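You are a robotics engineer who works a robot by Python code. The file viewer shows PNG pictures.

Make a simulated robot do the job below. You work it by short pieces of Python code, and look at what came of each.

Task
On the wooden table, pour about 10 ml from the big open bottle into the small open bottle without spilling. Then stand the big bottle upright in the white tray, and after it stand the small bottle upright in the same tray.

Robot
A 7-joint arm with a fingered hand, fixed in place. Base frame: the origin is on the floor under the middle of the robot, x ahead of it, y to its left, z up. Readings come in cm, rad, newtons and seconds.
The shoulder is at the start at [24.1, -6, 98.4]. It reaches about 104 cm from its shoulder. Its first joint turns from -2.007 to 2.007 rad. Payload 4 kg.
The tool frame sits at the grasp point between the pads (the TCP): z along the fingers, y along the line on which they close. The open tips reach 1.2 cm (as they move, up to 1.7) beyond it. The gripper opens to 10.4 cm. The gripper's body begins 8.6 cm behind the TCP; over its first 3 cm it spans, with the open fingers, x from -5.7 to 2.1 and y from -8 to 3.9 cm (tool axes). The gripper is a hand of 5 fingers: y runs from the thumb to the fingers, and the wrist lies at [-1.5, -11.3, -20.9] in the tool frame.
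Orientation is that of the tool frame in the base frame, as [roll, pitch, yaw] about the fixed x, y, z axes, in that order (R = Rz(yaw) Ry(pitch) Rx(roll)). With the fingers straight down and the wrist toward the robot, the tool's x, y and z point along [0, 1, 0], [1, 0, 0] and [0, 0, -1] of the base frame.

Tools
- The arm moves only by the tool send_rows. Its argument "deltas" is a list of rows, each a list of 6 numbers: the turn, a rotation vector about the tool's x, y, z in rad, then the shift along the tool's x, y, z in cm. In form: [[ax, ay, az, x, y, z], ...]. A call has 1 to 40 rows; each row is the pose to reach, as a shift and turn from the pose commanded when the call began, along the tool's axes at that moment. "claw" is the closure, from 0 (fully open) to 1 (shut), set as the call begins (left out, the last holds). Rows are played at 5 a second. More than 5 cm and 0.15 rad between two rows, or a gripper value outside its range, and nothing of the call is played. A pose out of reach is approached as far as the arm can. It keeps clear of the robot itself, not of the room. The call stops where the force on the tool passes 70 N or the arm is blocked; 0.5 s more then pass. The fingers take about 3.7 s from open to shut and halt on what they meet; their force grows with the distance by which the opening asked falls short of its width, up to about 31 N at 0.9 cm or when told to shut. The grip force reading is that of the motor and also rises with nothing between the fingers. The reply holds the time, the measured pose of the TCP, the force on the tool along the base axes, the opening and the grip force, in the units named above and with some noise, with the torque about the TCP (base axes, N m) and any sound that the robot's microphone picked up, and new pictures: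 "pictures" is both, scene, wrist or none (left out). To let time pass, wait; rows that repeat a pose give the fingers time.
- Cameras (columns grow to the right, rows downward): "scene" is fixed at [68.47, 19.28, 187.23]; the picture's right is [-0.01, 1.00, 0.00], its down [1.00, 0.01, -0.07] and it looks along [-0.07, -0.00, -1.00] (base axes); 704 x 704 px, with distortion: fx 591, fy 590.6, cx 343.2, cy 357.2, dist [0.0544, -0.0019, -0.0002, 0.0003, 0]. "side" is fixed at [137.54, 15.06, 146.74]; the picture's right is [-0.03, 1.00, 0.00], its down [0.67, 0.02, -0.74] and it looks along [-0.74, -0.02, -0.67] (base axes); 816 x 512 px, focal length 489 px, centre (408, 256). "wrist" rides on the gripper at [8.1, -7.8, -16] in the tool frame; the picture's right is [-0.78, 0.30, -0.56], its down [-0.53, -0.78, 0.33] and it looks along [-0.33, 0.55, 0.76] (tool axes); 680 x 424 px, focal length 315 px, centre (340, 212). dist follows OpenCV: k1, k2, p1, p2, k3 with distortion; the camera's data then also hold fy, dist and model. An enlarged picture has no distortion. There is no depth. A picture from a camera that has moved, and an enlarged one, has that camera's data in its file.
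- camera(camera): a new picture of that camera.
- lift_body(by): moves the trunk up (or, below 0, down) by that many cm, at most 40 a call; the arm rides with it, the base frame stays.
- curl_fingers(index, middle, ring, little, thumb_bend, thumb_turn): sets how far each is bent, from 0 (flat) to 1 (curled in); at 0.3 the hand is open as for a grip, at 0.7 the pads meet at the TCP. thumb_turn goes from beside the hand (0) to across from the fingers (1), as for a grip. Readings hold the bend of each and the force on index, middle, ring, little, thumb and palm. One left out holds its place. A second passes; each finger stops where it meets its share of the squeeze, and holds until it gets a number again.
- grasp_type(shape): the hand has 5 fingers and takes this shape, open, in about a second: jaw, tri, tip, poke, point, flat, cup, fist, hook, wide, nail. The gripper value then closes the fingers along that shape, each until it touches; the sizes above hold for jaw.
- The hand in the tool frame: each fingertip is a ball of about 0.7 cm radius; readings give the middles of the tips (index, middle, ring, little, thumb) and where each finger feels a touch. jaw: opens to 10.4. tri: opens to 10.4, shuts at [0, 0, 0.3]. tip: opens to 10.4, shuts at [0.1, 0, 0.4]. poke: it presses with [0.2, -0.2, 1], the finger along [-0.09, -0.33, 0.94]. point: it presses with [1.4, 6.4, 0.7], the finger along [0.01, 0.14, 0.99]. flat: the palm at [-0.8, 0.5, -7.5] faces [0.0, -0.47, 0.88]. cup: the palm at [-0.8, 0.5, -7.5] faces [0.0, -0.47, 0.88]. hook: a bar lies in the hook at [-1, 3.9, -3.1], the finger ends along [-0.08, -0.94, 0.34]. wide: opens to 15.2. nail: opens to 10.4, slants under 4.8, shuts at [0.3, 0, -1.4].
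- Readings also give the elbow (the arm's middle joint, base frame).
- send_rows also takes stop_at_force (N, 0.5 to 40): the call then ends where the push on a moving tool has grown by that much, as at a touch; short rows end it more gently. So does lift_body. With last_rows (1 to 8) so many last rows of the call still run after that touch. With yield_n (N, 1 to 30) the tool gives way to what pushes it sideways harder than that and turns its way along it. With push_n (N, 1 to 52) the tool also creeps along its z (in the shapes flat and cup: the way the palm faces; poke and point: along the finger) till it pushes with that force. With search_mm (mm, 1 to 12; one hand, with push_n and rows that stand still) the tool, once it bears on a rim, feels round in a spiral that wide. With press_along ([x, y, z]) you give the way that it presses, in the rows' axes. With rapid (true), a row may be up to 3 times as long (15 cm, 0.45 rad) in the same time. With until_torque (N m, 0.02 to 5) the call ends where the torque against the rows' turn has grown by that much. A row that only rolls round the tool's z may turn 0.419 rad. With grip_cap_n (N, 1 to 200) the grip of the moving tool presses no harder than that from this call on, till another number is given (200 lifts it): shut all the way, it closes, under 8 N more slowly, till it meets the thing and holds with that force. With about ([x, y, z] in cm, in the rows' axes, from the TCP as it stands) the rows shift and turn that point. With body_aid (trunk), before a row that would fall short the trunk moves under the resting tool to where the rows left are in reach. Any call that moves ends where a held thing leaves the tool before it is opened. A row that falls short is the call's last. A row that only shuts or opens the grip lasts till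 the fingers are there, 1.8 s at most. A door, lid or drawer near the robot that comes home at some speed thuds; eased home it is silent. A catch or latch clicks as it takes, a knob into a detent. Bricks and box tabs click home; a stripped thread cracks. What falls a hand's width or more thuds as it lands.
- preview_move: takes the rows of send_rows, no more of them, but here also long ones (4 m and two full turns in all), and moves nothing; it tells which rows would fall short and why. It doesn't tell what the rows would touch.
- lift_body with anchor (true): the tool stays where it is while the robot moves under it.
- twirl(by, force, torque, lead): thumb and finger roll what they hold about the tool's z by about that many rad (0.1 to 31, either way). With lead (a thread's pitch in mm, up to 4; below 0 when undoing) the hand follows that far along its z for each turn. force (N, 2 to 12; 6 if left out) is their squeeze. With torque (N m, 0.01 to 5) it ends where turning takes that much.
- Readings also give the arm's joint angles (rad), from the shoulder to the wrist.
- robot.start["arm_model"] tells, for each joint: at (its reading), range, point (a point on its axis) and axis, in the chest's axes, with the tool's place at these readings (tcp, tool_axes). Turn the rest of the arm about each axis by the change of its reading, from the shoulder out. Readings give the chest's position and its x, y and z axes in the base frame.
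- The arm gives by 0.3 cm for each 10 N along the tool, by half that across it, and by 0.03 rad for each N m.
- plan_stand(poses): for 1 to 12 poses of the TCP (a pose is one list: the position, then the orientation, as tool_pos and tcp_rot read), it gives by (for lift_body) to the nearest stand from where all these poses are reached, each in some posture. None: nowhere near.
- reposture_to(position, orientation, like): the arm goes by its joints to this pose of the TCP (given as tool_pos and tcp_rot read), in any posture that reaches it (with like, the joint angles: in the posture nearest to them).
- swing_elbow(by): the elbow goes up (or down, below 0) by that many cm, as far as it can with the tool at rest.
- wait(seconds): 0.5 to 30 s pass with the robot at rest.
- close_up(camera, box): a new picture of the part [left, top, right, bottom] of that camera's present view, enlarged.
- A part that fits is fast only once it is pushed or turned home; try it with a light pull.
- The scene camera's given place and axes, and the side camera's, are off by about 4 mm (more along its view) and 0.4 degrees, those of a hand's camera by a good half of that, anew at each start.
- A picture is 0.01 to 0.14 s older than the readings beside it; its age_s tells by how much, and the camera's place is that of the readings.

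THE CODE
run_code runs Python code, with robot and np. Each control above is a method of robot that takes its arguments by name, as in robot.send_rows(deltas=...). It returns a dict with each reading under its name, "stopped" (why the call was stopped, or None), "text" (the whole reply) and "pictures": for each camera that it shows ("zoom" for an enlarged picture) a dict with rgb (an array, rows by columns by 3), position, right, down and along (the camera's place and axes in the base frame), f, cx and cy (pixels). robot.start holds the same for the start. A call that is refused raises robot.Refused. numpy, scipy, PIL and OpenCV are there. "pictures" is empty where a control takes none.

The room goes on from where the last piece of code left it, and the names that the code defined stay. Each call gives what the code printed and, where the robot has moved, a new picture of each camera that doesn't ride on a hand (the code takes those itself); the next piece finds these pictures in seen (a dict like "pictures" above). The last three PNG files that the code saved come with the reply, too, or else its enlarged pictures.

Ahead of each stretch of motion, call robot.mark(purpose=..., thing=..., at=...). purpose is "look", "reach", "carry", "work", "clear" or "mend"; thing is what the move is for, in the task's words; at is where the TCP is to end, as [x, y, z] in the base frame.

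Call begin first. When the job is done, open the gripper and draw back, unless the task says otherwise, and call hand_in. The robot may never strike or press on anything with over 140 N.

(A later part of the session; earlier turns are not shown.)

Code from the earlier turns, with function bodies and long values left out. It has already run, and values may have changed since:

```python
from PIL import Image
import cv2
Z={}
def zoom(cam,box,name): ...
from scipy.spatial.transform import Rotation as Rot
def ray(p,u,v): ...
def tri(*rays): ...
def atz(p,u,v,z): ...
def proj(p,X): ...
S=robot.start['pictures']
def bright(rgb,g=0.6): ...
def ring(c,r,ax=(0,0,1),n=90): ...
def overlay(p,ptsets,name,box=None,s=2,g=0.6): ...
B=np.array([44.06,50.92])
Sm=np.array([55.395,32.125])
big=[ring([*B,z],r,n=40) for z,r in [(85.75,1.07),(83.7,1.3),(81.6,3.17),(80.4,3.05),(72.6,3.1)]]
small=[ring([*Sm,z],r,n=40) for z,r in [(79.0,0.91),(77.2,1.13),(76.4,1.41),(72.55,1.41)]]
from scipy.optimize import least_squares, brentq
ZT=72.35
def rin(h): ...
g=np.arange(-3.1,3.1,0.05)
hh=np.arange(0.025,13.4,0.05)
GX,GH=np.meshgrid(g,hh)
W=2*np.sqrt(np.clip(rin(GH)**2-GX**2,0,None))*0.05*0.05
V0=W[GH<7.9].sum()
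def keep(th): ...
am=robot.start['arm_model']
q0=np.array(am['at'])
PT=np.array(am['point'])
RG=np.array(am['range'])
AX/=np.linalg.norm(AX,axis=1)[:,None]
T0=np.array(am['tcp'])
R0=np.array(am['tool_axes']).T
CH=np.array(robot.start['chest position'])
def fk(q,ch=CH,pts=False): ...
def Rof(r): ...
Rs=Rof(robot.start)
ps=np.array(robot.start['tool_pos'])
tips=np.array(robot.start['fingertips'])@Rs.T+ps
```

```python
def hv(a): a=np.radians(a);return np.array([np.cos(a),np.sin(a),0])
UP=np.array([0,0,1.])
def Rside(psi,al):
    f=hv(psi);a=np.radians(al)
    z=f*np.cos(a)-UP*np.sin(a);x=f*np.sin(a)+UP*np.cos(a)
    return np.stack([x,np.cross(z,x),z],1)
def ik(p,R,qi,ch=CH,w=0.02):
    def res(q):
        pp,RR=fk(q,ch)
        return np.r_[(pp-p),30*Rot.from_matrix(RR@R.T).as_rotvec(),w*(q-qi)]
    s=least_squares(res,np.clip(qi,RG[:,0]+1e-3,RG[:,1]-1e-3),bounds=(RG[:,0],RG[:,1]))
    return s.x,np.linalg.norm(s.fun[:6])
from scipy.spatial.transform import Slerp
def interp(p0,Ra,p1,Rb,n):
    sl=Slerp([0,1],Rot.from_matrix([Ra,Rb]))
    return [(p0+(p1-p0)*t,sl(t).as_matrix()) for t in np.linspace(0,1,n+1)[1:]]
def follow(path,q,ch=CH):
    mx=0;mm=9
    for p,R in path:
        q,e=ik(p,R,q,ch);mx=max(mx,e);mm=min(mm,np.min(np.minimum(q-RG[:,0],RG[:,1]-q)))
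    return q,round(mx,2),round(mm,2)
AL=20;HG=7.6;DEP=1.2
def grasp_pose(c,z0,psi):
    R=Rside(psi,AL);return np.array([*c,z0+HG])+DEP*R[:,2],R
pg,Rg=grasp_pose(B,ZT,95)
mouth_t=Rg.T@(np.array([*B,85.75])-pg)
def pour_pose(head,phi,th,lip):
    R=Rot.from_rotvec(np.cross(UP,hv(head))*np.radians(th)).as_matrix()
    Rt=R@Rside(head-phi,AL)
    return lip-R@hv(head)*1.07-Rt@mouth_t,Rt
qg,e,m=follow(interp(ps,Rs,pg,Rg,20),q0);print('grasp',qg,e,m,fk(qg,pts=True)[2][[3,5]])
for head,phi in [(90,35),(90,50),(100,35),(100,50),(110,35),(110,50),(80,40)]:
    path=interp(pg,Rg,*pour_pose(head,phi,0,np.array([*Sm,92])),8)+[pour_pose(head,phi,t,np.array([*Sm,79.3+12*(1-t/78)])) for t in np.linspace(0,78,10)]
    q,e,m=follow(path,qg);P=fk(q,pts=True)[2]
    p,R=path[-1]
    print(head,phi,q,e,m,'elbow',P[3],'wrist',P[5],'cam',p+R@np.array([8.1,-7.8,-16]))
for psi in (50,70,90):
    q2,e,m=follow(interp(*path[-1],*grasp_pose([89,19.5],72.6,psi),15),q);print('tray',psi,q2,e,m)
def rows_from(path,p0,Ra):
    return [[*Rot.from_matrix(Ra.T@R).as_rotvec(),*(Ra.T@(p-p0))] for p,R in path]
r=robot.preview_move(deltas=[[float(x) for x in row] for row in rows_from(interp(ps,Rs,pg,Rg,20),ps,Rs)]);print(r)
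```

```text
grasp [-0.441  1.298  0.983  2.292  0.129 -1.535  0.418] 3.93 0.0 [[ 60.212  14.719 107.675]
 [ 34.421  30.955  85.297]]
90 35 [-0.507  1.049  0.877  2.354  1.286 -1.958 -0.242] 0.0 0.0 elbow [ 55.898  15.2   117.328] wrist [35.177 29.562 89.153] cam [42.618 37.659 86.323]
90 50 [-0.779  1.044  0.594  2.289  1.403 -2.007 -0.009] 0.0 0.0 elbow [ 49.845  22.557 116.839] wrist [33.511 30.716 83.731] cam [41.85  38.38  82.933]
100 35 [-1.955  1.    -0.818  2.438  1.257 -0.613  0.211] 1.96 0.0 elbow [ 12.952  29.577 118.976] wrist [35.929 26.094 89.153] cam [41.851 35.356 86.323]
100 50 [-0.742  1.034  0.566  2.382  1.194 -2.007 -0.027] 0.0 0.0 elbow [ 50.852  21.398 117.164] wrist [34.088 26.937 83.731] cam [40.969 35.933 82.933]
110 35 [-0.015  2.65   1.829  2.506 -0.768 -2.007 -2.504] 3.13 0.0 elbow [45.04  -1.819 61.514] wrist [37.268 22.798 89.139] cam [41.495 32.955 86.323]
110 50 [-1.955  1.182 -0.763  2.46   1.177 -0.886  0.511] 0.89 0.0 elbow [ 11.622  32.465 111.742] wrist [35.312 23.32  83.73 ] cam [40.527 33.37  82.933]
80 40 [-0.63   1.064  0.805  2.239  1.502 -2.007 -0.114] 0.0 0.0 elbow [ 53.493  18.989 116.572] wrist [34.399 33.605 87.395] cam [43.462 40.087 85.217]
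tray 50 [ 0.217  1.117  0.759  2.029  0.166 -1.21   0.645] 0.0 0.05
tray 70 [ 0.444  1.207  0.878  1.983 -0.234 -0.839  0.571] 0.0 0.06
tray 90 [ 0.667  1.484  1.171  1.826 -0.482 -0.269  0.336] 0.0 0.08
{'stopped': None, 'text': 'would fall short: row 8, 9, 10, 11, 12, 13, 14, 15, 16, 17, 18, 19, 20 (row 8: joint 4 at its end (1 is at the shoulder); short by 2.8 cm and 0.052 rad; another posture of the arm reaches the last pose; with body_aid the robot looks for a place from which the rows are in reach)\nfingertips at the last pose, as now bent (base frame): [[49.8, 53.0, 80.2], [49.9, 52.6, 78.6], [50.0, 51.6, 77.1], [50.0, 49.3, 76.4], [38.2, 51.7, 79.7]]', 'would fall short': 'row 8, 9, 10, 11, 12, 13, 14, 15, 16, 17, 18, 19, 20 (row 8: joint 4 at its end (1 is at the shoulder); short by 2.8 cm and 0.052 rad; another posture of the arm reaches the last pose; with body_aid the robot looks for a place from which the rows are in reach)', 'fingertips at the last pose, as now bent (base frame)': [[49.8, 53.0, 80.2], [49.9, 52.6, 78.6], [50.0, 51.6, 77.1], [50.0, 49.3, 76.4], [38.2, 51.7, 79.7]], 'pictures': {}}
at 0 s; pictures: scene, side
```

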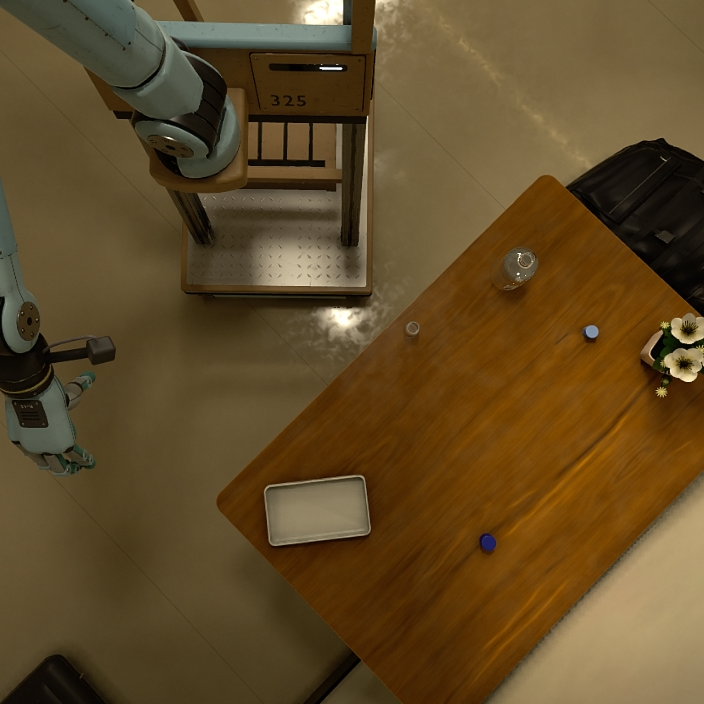

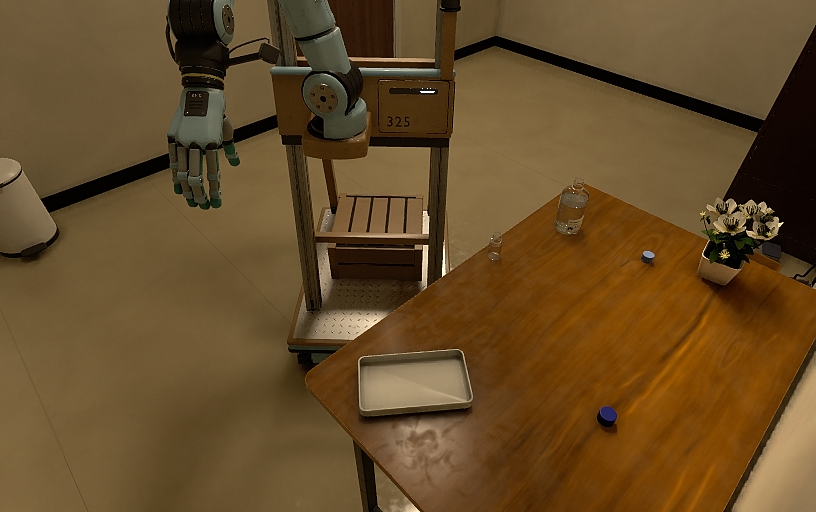

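```python
def ik3(p,R,qi,q3,ch=CH):
    def res(q):
        pp,RR=fk(q,ch)
        return np.r_[(pp-p),30*Rot.from_matrix(RR@R.T).as_rotvec(),30*(q[2]-q3)]
    s=least_squares(res,qi)
    return s.x,np.linalg.norm(s.fun[:6])
qi=np.array([-1.2,0.9,0,2.3,0.5,-1.5,0.3])
for psi in (80,95,110):
  for q3 in (-0.3,0,0.3):
    q,e=ik3(*grasp_pose(B,ZT,psi),qi,q3);P=fk(q,pts=True)[2];print('grasp',psi,q,round(e,2),P[3],P[5])
for head,phi in [(90,35),(100,35),(100,50),(110,35),(110,25)]:
  for q3 in (-0.3,0,0.3):
    for th,z in ((0,92),(77,79.3)):
        q,e=ik3(*pour_pose(head,phi,th,np.array([*Sm,z])),qi,q3);P=fk(q,pts=True)[2];print('pour',head,phi,th,q,round(e,2),P[3],P[5],proj(S['scene'],P[[3,4,5]]).round().tolist())
zoom('side',[260,0,520,330],'side_frame')
zoom('scene',[120,0,420,300],'scene_frame')
```

```text
grasp 80 [-1.704  0.9   -0.3    2.233  0.74  -1.109  1.513] 0.0 [ 20.604  29.468 121.731] [29.578 34.136 85.3  ]
grasp 80 [-1.437  0.869  0.     2.233  0.724 -1.264  1.328] 0.0 [ 28.817  28.679 122.705] [29.579 34.135 85.3  ]
grasp 80 [-1.17   0.9    0.3    2.233  0.681 -1.413  1.148] 0.0 [ 36.95   27.268 121.742] [29.58  34.134 85.3  ]
grasp 95 [-1.573  0.894 -0.3    2.292  0.325 -1.232  1.592] 0.0 [ 25.269  29.481 121.956] [34.415 30.96  85.3  ]
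grasp 95 [-1.3    0.862  0.     2.292  0.317 -1.306  1.36 ] 0.0 [ 33.446  27.563 122.944] [34.416 30.959 85.3  ]
grasp 95 [-1.028  0.894  0.3    2.292  0.292 -1.376  1.131] 0.0 [ 41.447  24.998 121.968] [34.418 30.958 85.3  ]
grasp 110 [-1.422  0.894 -0.3    2.288 -0.078 -1.323  1.596] 0.0 [ 30.595  28.921 121.943] [39.91  29.144 85.3  ]
grasp 110 [-1.15   0.862 -0.     2.288 -0.094 -1.303  1.355] 0.0 [ 38.383  25.799 122.93 ] [39.911 29.143 85.3  ]
grasp 110 [-0.878  0.894  0.3    2.288 -0.105 -1.28   1.113] 0.0 [ 45.899  22.066 121.955] [39.913 29.142 85.3  ]
pour 90 35 0 [-1.474  0.689 -0.3    2.564  0.884 -1.197  1.552] 0.0 [ 28.23   23.694 128.675] [35.176 21.964 91.55 ] [[392.0, 1.0], [400.0, 94.0], [362.0, 195.0]]
pour 90 35 77 [-1.539  0.782 -0.3    2.359  1.553 -1.03  -0.086] 0.0 [ 26.381  26.572 125.77 ] [35.177 29.392 89.107] [[417.0, 3.0], [433.0, 92.0], [406.0, 200.0]]
pour 90 35 0 [-1.196  0.663 -0.     2.564  0.894 -1.347  1.425] 0.0 [ 34.863  21.247 129.351] [35.177 21.963 91.55 ] [[367.0, 62.0], [386.0, 129.0], [362.0, 195.0]]
pour 90 35 77 [-1.269  0.753 -0.     2.359  1.498 -1.238 -0.096] 0.0 [ 33.633  24.525 126.569] [35.177 29.392 89.107] [[398.0, 66.0], [422.0, 130.0], [406.0, 200.0]]
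pour 90 35 0 [-0.918  0.689  0.3    2.564  0.886 -1.496  1.303] 0.0 [ 41.386  18.514 128.686] [35.177 21.962 91.55 ] [[339.0, 129.0], [370.0, 167.0], [362.0, 195.0]]
pour 90 35 77 [-1.     0.782  0.3    2.359  1.444 -1.445 -0.117] 0.0 [ 40.769  22.097 125.781] [35.177 29.392 89.107] [[373.0, 136.0], [407.0, 171.0], [406.0, 200.0]]
pour 100 35 0 [-1.363  0.69  -0.3    2.622  0.589 -1.302  1.605] 0.0 [ 31.477  23.096 128.645] [37.248 18.608 91.55 ] [[386.0, 33.0], [386.0, 120.0], [342.0, 207.0]]
pour 100 35 77 [-1.492  0.774 -0.3    2.441  1.266 -1.054  0.051] 0.0 [ 27.866  26.208 126.038] [35.959 25.924 89.107] [[414.0, 15.0], [422.0, 103.0], [385.0, 205.0]]
pour 100 35 0 [-1.082  0.663  0.     2.622  0.605 -1.411  1.441] 0.0 [ 37.891  19.876 129.332] [37.248 18.607 91.55 ] [[353.0, 92.0], [368.0, 154.0], [342.0, 207.0]]
pour 100 35 77 [-1.217  0.745 -0.     2.441  1.247 -1.254 -0.02 ] 0.0 [ 35.128  23.759 126.844] [35.959 25.923 89.107] [[390.0, 78.0], [408.0, 141.0], [385.0, 205.0]]
pour 100 35 0 [-0.801  0.69   0.3    2.622  0.603 -1.522  1.28 ] 0.0 [ 44.148  16.359 128.656] [37.249 18.606 91.55 ] [[318.0, 156.0], [347.0, 190.0], [342.0, 207.0]]
pour 100 35 77 [-0.942  0.774  0.3    2.441  1.215 -1.452 -0.092] 0.0 [ 42.241  20.9   126.05 ] [35.959 25.922 89.107] [[362.0, 149.0], [392.0, 182.0], [385.0, 205.0]]
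pour 100 50 0 [-1.508  0.691 -0.3    2.524  1.022 -1.154  1.503] 0.0 [ 27.212  23.871 128.621] [34.647 23.777 91.55 ] [[394.0, -9.0], [406.0, 86.0], [373.0, 192.0]]
pour 100 50 77 [-1.564  0.938 -0.3    2.383  1.418 -1.268  0.186] 0.0 [ 25.603  30.474 120.37 ] [34.101 26.863 83.706] [[445.0, 28.0], [440.0, 108.0], [388.0, 204.0]]
pour 100 50 0 [-1.232  0.665 -0.     2.524  1.025 -1.318  1.397] 0.0 [ 33.878  21.679 129.293] [34.647 23.776 91.55 ] [[372.0, 52.0], [394.0, 121.0], [373.0, 192.0]]
pour 100 50 77 [-1.277  0.903  0.     2.383  1.359 -1.518  0.14 ] 0.0 [ 34.5    28.283 121.486] [34.101 26.863 83.706] [[427.0, 99.0], [429.0, 151.0], [388.0, 204.0]]
pour 100 50 0 [-0.957  0.691  0.3    2.524  1.01  -1.481  1.295] 0.0 [ 40.449  19.212 128.631] [34.647 23.775 91.55 ] [[346.0, 120.0], [379.0, 160.0], [373.0, 192.0]]
pour 100 50 77 [-0.991  0.938  0.3    2.383  1.287 -1.763  0.077] 0.0 [ 43.125  25.181 120.384] [34.101 26.862 83.706] [[397.0, 177.0], [412.0, 197.0], [388.0, 204.0]]
pour 110 35 0 [-1.226  0.693 -0.3    2.651  0.288 -1.404  1.598] 0.0 [ 35.407  21.893 128.574] [39.871 15.662 91.55 ] [[373.0, 72.0], [370.0, 151.0], [324.0, 222.0]]
pour 110 35 77 [-1.42   0.772 -0.3    2.508  0.975 -1.123  0.159] 0.0 [ 30.169  25.809 126.096] [37.331 22.644 89.107] [[410.0, 36.0], [410.0, 121.0], [366.0, 212.0]]
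pour 110 35 0 [-0.943  0.666  0.     2.651  0.3   -1.461  1.409] 0.0 [ 41.376  17.782 129.27 ] [39.872 15.661 91.55 ] [[332.0, 126.0], [346.0, 183.0], [324.0, 222.0]]
pour 110 35 77 [-1.14   0.743 -0.     2.508  0.981 -1.3    0.032] 0.0 [ 37.357  22.77  126.915] [37.331 22.643 89.107] [[381.0, 99.0], [394.0, 158.0], [366.0, 212.0]]
pour 110 35 0 [-0.66   0.693  0.3    2.651  0.3   -1.519  1.222] 0.0 [ 47.138  13.384 128.584] [39.872 15.66  91.55 ] [[288.0, 185.0], [321.0, 216.0], [324.0, 222.0]]
pour 110 35 77 [-0.86   0.772  0.3    2.508  0.965 -1.476 -0.09 ] 0.0 [ 44.347  19.294 126.108] [37.331 22.642 89.107] [[346.0, 168.0], [374.0, 198.0], [366.0, 212.0]]
pour 110 25 0 [-1.081  0.693 -0.3    2.652 -0.014 -1.473  1.551] 0.0 [ 39.311  19.984 128.57 ] [42.797 13.137 91.55 ] [[354.0, 109.0], [350.0, 182.0], [308.0, 240.0]]
pour 110 25 77 [-1.355  0.665 -0.3    2.507  0.886 -0.932  0.036] 0.0 [ 31.553  22.287 129.385] [39.364 22.575 92.393] [[378.0, 29.0], [393.0, 121.0], [366.0, 218.0]]
pour 110 25 0 [-0.798  0.666 -0.     2.652 -0.009 -1.471  1.354] 0.0 [ 44.627  15.052 129.266] [42.798 13.136 91.55 ] [[304.0, 158.0], [322.0, 210.0], [308.0, 240.0]]
pour 110 25 77 [-1.082  0.64  -0.     2.507  0.925 -1.077 -0.098] 0.0 [ 37.55   19.227 130.01 ] [39.364 22.574 92.393] [[347.0, 85.0], [375.0, 154.0], [366.0, 218.0]]
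pour 110 25 0 [-0.515  0.693  0.3    2.652 -0.004 -1.469  1.158] 0.0 [ 49.698   9.865 128.58 ] [42.799 13.135 91.55 ] [[252.0, 209.0], [292.0, 239.0], [308.0, 240.0]]
pour 110 25 77 [-0.809  0.665  0.3    2.507  0.941 -1.225 -0.217] 0.0 [ 43.44   15.963 129.396] [39.364 22.573 92.393] [[313.0, 146.0], [356.0, 189.0], [366.0, 218.0]]
side_frame (512, 816, 3) {'position': array([137.54,  15.06, 146.74]), 'right': array([-0.028,  1.   ,  0.   ]), 'down': array([ 0.672,  0.019, -0.74 ]), 'along': array([-0.74 , -0.021, -0.672]), 'f': 758.4, 'cx': 435.9, 'cy': 397.2, 'age_s': 0.094}
scene_frame (704, 704, 3) {'position': array([ 68.47,  19.28, 187.23]), 'right': array([-0.013,  1.   ,  0.   ]), 'down': array([ 0.998,  0.013, -0.067]), 'along': array([-0.067, -0.001, -0.998]), 'f': 1395.1, 'cx': 522.8, 'cy': 832.5, 'age_s': 0.07}
at 0 s; pictures: side_frame.png, scene_frame.png
```

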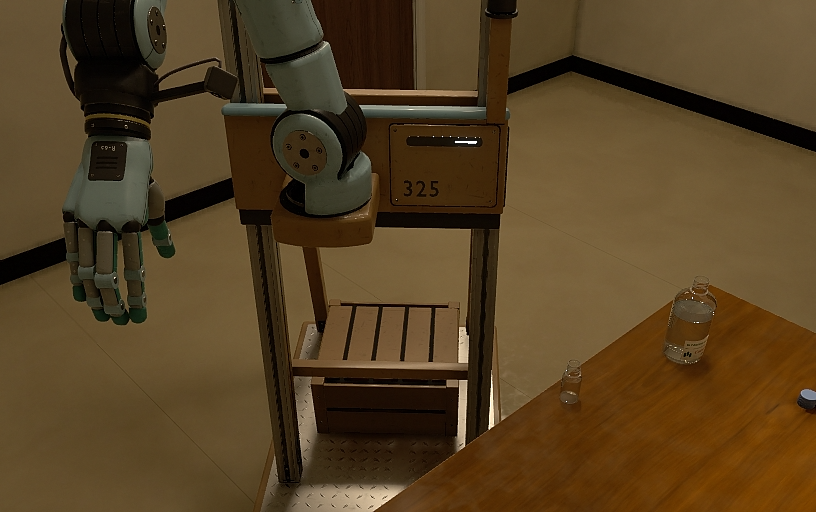

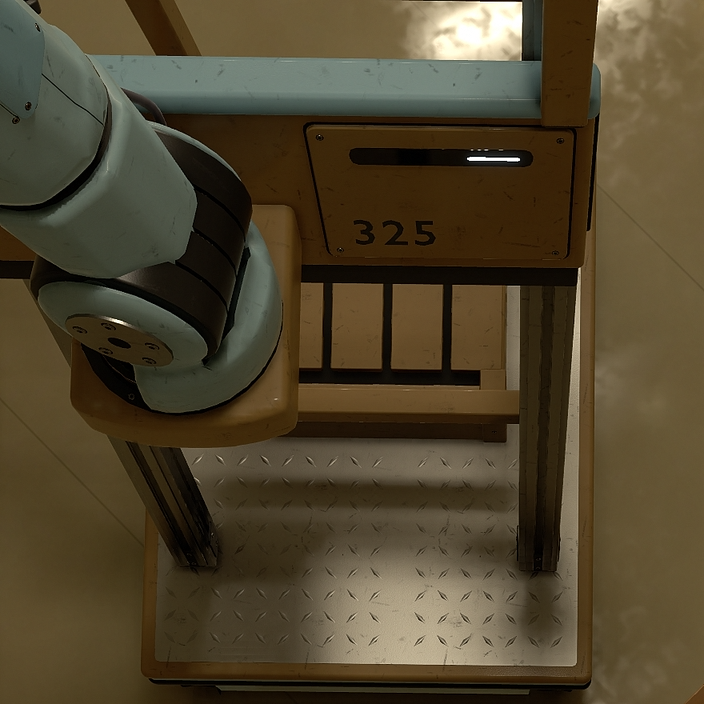

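```python
# coarse hand model in tool frame: centre, radius
HP=np.array([[.6,5.9,.3,.8],[-1.1,5.9,.4,.8],[-2.8,6,0,.8],[-4.3,5.7,-1.9,.8],[0,-6,.2,.9],[.6,4.6,-3.7,.9],[-1.1,6.4,-2,1],[-2.9,6.3,-2.5,1],[-4.6,4.3,-5,.9],[0,-5.1,-1.8,.9],[.2,-4.1,-4.9,1.1],[.2,-2.8,-7,1.9],
 [.8,3,-8,1.4],[-4.8,2,-8.6,1.2],[-2,0,-10,3.5],[-1.5,-3.5,-12,3.8],[-1.5,-7.2,-15.3,4.2],[-1.5,-11.3,-20.9,5.3],[8.3,-8.3,-16.9,2.2]])
def cyl_d(P,c,r,z0,z1):
    dr=np.linalg.norm(P[:,:2]-c,axis=1)-r;dz=np.maximum(P[:,2]-z1,z0-P[:,2])
    return np.where((dr>0)&(dz>0),np.hypot(dr,dz),np.maximum(dr,dz))
def clear(p,R):
    P=HP[:,:3]@R.T+p
    return [round(float(x),1) for x in ((cyl_d(P,B,3.15,ZT,84)-HP[:,3]).min(),(cyl_d(P,Sm,1.41,ZT,79)-HP[:,3]).min(),(P[:,2]-HP[:,3]).min()-ZT)]
for psi,back,up in [(85,8,3),(95,8,3),(90,7,5)]:
    pg,Rg=grasp_pose(B,ZT,psi)
    ppre=pg-back*Rg[:,2]+up*UP
    qpre,e=ik3(ppre,Rg,qi,0.15);print(psi,ppre,qpre,e,fk(qpre,pts=True)[2][3])
    for t in [0.2,0.4,0.6,0.7,0.8,0.85,0.9,0.95,1]:
        p,R=fk(q0+(qpre-q0)*t);print('  ',t,p,clear(p,R))
```

```text
85 [43.503 44.554 85.276] [-1.236  0.688  0.15   2.507  0.56  -1.385  1.299] 6.599632521315024e-14 [ 33.443  22.562 128.615]
   0.2 [ 76.915   2.634 100.858] [53.4, 37.1, 26.7]
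   0.4 [74.822 20.34  96.84 ] [36.9, 22.8, 22.0]
   0.6 [66.926 33.89  91.058] [20.6, 12.5, 15.0]
   0.7 [61.543 38.499 88.194] [13.0, 9.8, 11.7]
   0.8 [55.711 41.639 85.976] [6.4, 4.6, 9.3]
   0.85 [52.719 42.727 85.263] [3.9, 3.6, 8.6]
   0.9 [49.697 43.55  84.884] [2.6, 4.2, 8.2]
   0.95 [46.634 44.148 84.88 ] [2.9, 6.0, 8.3]
   1 [43.503 44.554 85.276] [4.7, 8.4, 8.7]
95 [44.617 44.554 85.276] [-1.078  0.687  0.15   2.525  0.233 -1.379  1.276] 2.914319659922724e-14 [ 37.806  20.719 128.646]
   0.2 [ 76.94    0.732 100.509] [55.0, 38.4, 26.2]
   0.4 [75.484 17.6   96.51 ] [39.3, 24.1, 22.2]
   0.6 [68.257 31.433 91.355] [23.4, 12.5, 15.9]
   0.7 [63.067 36.563 88.824] [15.8, 9.7, 12.8]
   0.8 [57.246 40.381 86.75 ] [8.9, 6.6, 10.4]
   0.85 [54.187 41.823 85.993] [6.1, 4.8, 9.6]
   0.9 [51.06  42.983 85.474] [4.2, 4.3, 9.0]
   0.95 [47.871 43.886 85.227] [3.6, 5.2, 8.7]
   1 [44.617 44.554 85.276] [4.7, 7.3, 8.7]
90 [44.06  45.47  86.934] [-1.168  0.637  0.15   2.506  0.416 -1.325  1.27 ] 2.3784207269501786e-14 [ 34.737  20.388 130.128]
   0.2 [ 76.779   1.804 100.727] [54.1, 37.7, 26.5]
   0.4 [74.912 19.144 97.016] [38.0, 23.5, 22.5]
   0.6 [67.419 32.933 92.085] [22.0, 13.1, 16.4]
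   0.7 [62.211 37.923 89.675] [14.5, 11.2, 13.5]
   0.8 [56.451 41.573 87.773] [7.8, 7.0, 11.4]
   0.85 [53.446 42.934 87.133] [5.2, 5.8, 10.6]
   0.9 [50.38  44.02  86.757] [3.5, 5.8, 10.2]
   0.95 [47.256 44.858 86.683] [3.3, 7.1, 10.1]
   1 [44.06  45.47  86.934] [4.4, 9.2, 10.4]
at 0 s; pictures: none, as the robot has not moved
```

```python
L=lambda a:[float(x) for x in a]
pg,Rg=grasp_pose(B,ZT,90)
ppre=pg-8*Rg[:,2]+5*UP
qpre,e=ik3(ppre,Rg,qi,0.15);print(qpre)
robot.mark(purpose='reach',thing='big open bottle',at=L(pg))
r=robot.reposture_to(position=L(ppre),orientation=L(Rot.from_matrix(Rg).as_euler('xyz')),like=L(qpre))
print(r['text']);print(ppre,Rot.from_matrix(Rg).as_euler('xyz'))
cmd=[ppre.copy(),Rg.copy()]
w=robot.camera(camera='wrist')['pictures']['wrist']
overlay(w,big,'o1',None,1.5)
```

```text
[-1.159  0.623  0.15   2.532  0.407 -1.335  1.276]
clock: 8.1
tool_pos: [44.15, 44.58, 87.2]
tcp_rot: [-3.139, -1.222, 1.57]
force: [-0.3, 0.0, -0.5]
ft_torque: [0.02, 0.04, 0.02]
grip_width: 10.39
grasp_force: 0.0
shape: jaw
bend: [0.3, 0.3, 0.3, 0.3, 0.3, 0.97]
finger forces: [0.0, 0.1, 0.0, 0.0, 0.1, 0.1]
fingertips: [[0.57, 5.79, 0.25], [-1.17, 5.91, 0.38], [-2.8, 5.89, 0.04], [-4.24, 5.66, -1.93], [0.04, -5.91, 0.21]]
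joint angles: [-1.122, 0.625, 0.187, 2.532, 0.403, -1.342, 1.255]
elbow: [35.87, 19.4, 130.3]
trunk travel left (down, up): [-51.9, 39.1]
chest position: [24.2, 0.1, 98.41]
chest axes: [[1.0, 0.0, -0.0008], [0.0, 1.0, -0.0005], [0.0008, 0.0005, 1.0]]
[44.06  44.53  87.276] [ 3.142 -1.222  1.571]
at 8 s; pictures: scene, side, o1.png
```

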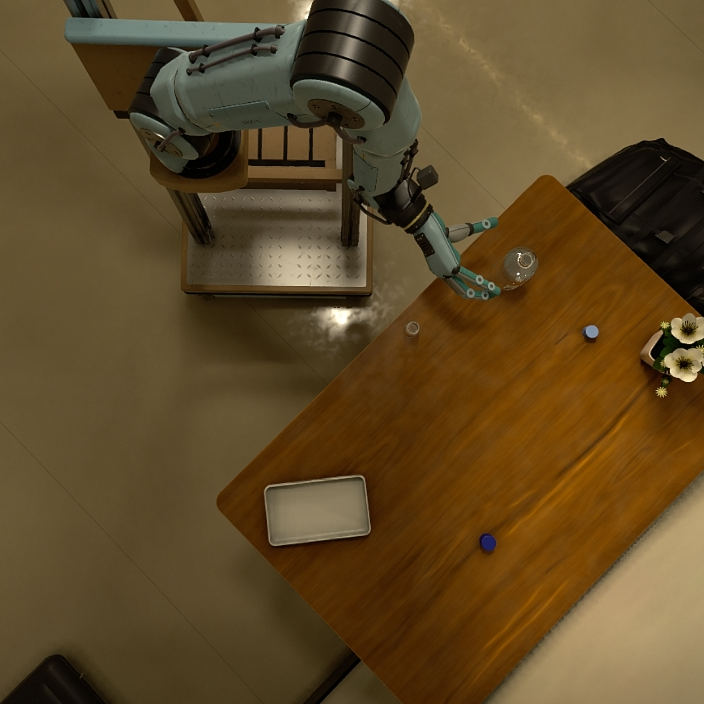

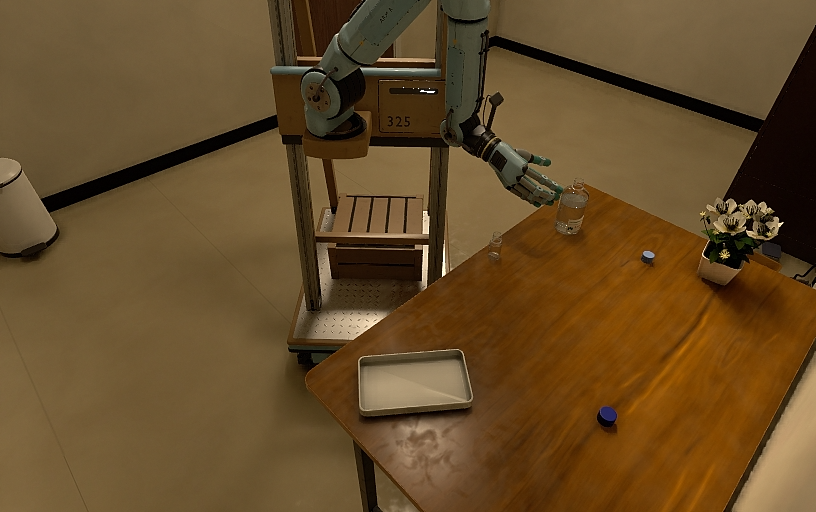

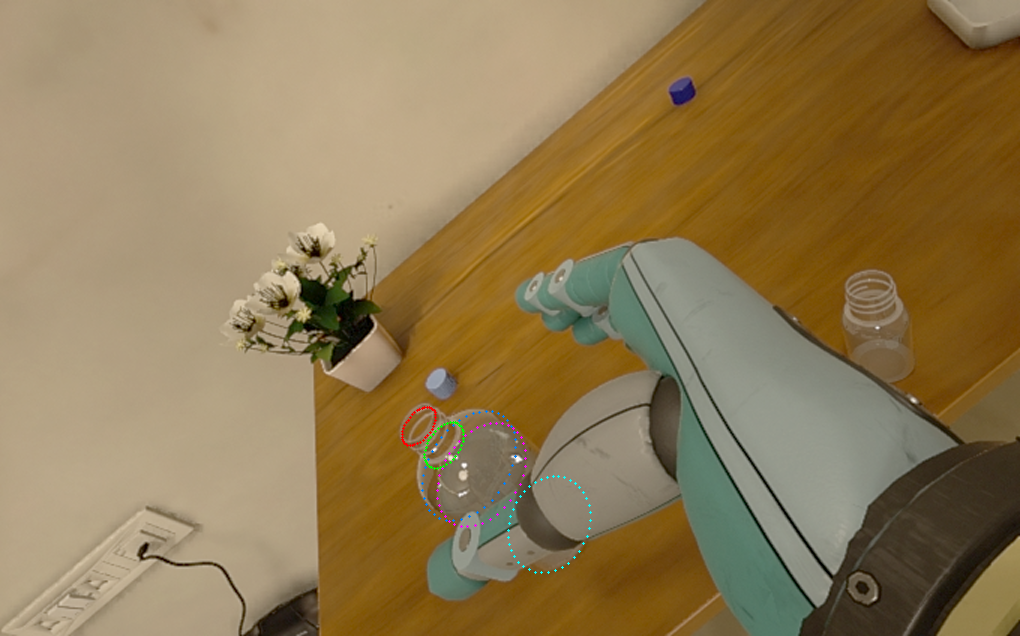

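```python
def zoom(cam,box,name,save=False):
    rr=robot.close_up(camera=cam,box=[int(b) for b in box])
    p=rr['pictures']['zoom'];Z[name]=p
    if save: Image.fromarray(bright(p['rgb'])).save(name+'.png')
    return p
def tipsw(r): return np.array(r['fingertips'])@Rof(r).T+np.array(r['tool_pos'])
def tiprings(p,r): return [ring(t,0.75,t-np.array(p['position']),24) for t in tipsw(r)]
a=zoom('scene',[440,200,550,310],'a');overlay(a,tiprings(a,r),'o1',None,1.4)
b=zoom('side',[500,140,600,215],'b');overlay(b,tiprings(b,r),'o2',None,1.4)
c=zoom('wrist',[230,235,390,335],'c');overlay(c,big+[ring([55.28,66.355,74.0],1.2)],'o3',None,1.5)
d=zoom('wrist',[520,170,660,260],'d')
```

```text
at 8 s; pictures: o1.png, o2.png, o3.png
```

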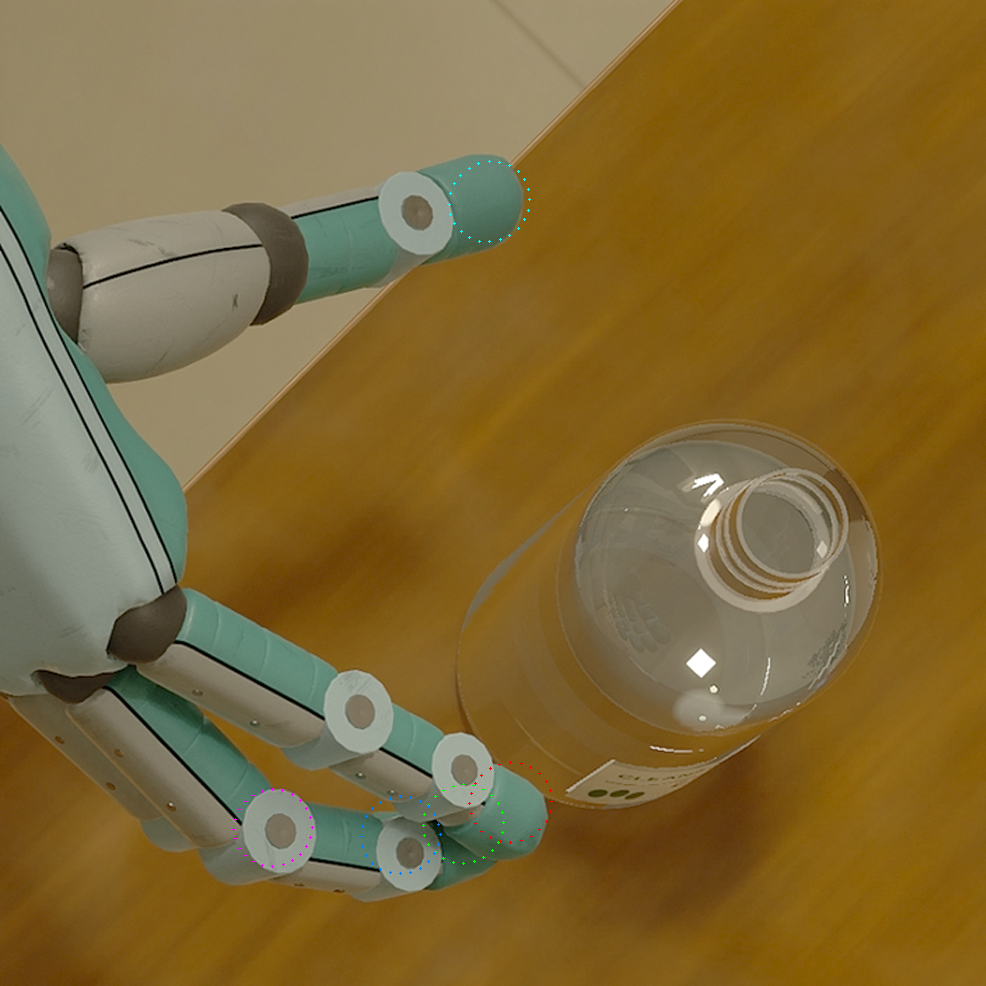

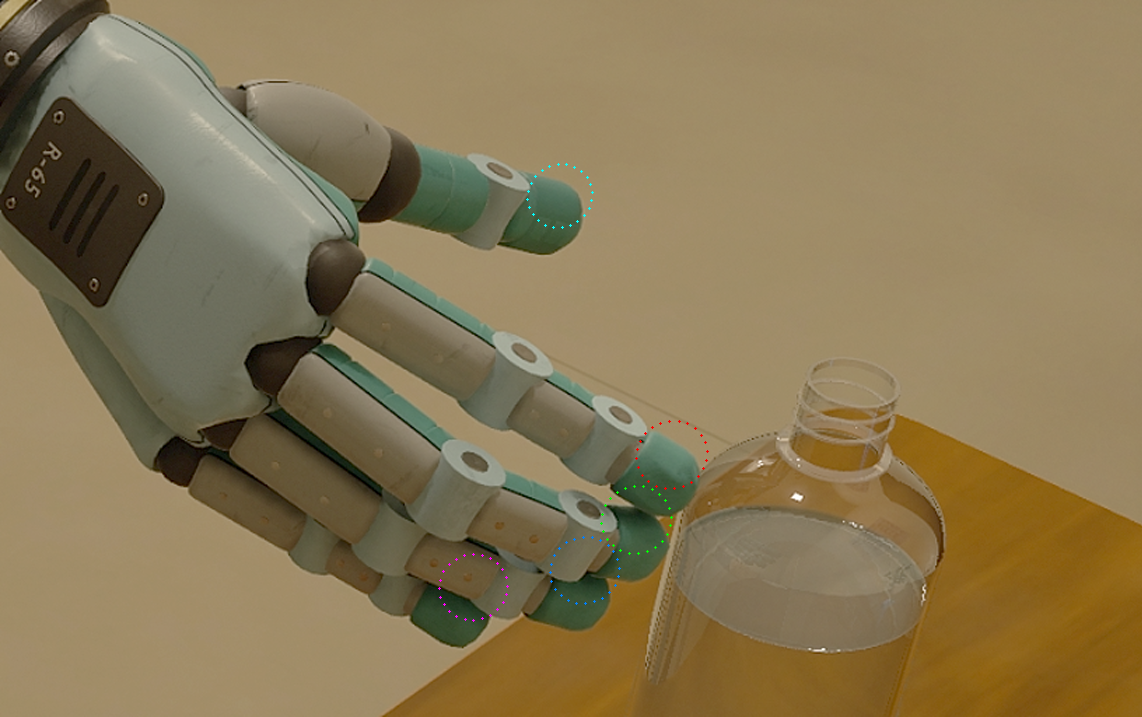

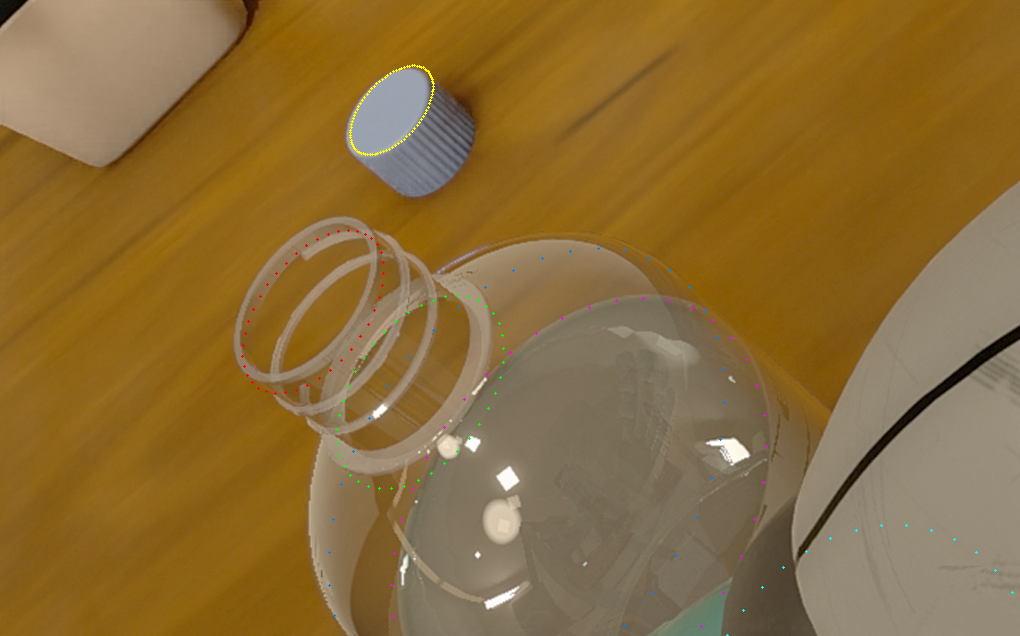

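```python
OFF=np.array([0.05,0.1,0.45])
def ease(n):
    t=np.linspace(0,1,n+1)[1:];return t*t*(3-2*t)
def play(path,show=True,**kw):
    global r
    rows=[L(x) for x in rows_from(path,*cmd)]
    r=robot.send_rows(deltas=rows,**kw)
    if r['stopped'] is None: cmd[0],cmd[1]=path[-1][0].copy(),path[-1][1].copy()
    else:
        print('STOPPED',r['stopped']);cmd[0],cmd[1]=np.array(r['tool_pos']),Rof(r)
    if show:
        print(r['text']);print('err',np.array(r['tool_pos'])-cmd[0],Rot.from_matrix(Rof(r)@cmd[1].T).as_rotvec())
    return r
def bez(P,t):
    P=[np.array(p,float) for p in P]
    while len(P)>1: P=[a+(b-a)*t for a,b in zip(P[:-1],P[1:])]
    return P[0]
DEP=0.9;HG=7.5
pg,Rg=grasp_pose(B,ZT,90);pg=pg+OFF
path=[(bez([cmd[0],pg-3*Rg[:,2]+1.0*UP,pg],t),Rg) for t in ease(10)]
print([clear(*x) for x in path])
robot.mark(purpose='reach',thing='big open bottle',at=L(pg))
play(path)
if r['stopped'] is None and max(r['finger forces'])<0.6:
    play([(pg,Rg)]*2,claw=1.0,grip_cap_n=20)
a=zoom('scene',[460,215,560,315],'a');overlay(a,big,'o1',None,1.4)
b=zoom('side',[510,165,610,245],'b');overlay(b,big,'o2',None,1.4)
w=robot.camera(camera='wrist')['pictures']['wrist'];overlay(w,big,'o3',None,1.5)
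```

```text
[[4.9, 8.8, 10.4], [4.2, 8.8, 9.7], [3.5, 8.9, 8.6], [2.7, 8.9, 7.4], [2.3, 9.1, 6.3], [1.8, 9.4, 5.3], [1.4, 9.6, 4.5], [1.2, 9.9, 3.9], [1.1, 10.1, 3.6], [1.1, 10.2, 3.5]]
clock: 10.5
tool_pos: [44.15, 51.97, 80.03]
tcp_rot: [-3.139, -1.222, 1.57]
force: [0.1, -0.5, -0.1]
ft_torque: [0.02, -0.01, -0.03]
grip_width: 10.39
grasp_force: 0.0
shape: jaw
bend: [0.3, 0.3, 0.3, 0.3, 0.3, 0.97]
finger forces: [0.1, 0.0, 0.0, 0.1, 0.0, 0.1]
fingertips: [[0.57, 5.79, 0.25], [-1.17, 5.91, 0.38], [-2.8, 5.89, 0.04], [-4.24, 5.66, -1.93], [0.04, -5.91, 0.21]]
joint angles: [-1.18, 0.859, 0.183, 2.288, 0.436, -1.347, 1.225]
elbow: [36.37, 26.29, 123.2]
joints allow a turn about the tool's z of: [5.411, -1.222]
trunk travel left (down, up): [-51.9, 39.1]
chest position: [24.21, 0.12, 98.36]
chest axes: [[1.0, 0.0, -0.0008], [0.0, 1.0, -0.0007], [0.0008, 0.0007, 1.0]]
err [0.04  0.104 0.038] [0.    0.001 0.002]
clock: 13.2
tool_pos: [44.19, 51.98, 80.04]
tcp_rot: [3.134, -1.219, 1.58]
force: [0.9, 0.9, 0.7]
mean force: [0.35, 0.41, 0.16]
ft_torque: [-0.06, -0.07, 0.01]
grip_width: 4.66
grasp_force: 19.3
shape: jaw
bend: [0.53, 0.52, 0.5, 0.54, 0.54, 1.0]
finger forces: [9.5, 6.3, 2.6, 1.7, 19.2, 0.0]
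fingertips: [[0.57, 2.86, 0.4], [-1.08, 3.14, 0.4], [-2.77, 3.4, 0.1], [-4.34, 3.05, -1.15], [0.11, -3.33, 0.32]]
touch: [[0.41, 2.61, 0.16], [-1.21, 2.67, 0.27], [-2.83, 2.92, -0.11], [-4.18, 2.43, -1.14], [0.05, -2.85, -0.12]]
joint angles: [-1.182, 0.859, 0.182, 2.288, 0.436, -1.349, 1.223]
elbow: [36.37, 26.29, 123.2]
joints allow a turn about the tool's z of: [5.411, -1.222]
trunk travel left (down, up): [-51.9, 39.1]
chest position: [24.22, 0.12, 98.36]
chest axes: [[1.0, 0.0, -0.0008], [0.0, 1.0, -0.0007], [0.0008, 0.0007, 1.0]]
err [0.08  0.114 0.048] [-0.003 -0.003  0.002]
at 13 s; pictures: scene, side, o1.png, o2.png, o3.png
```

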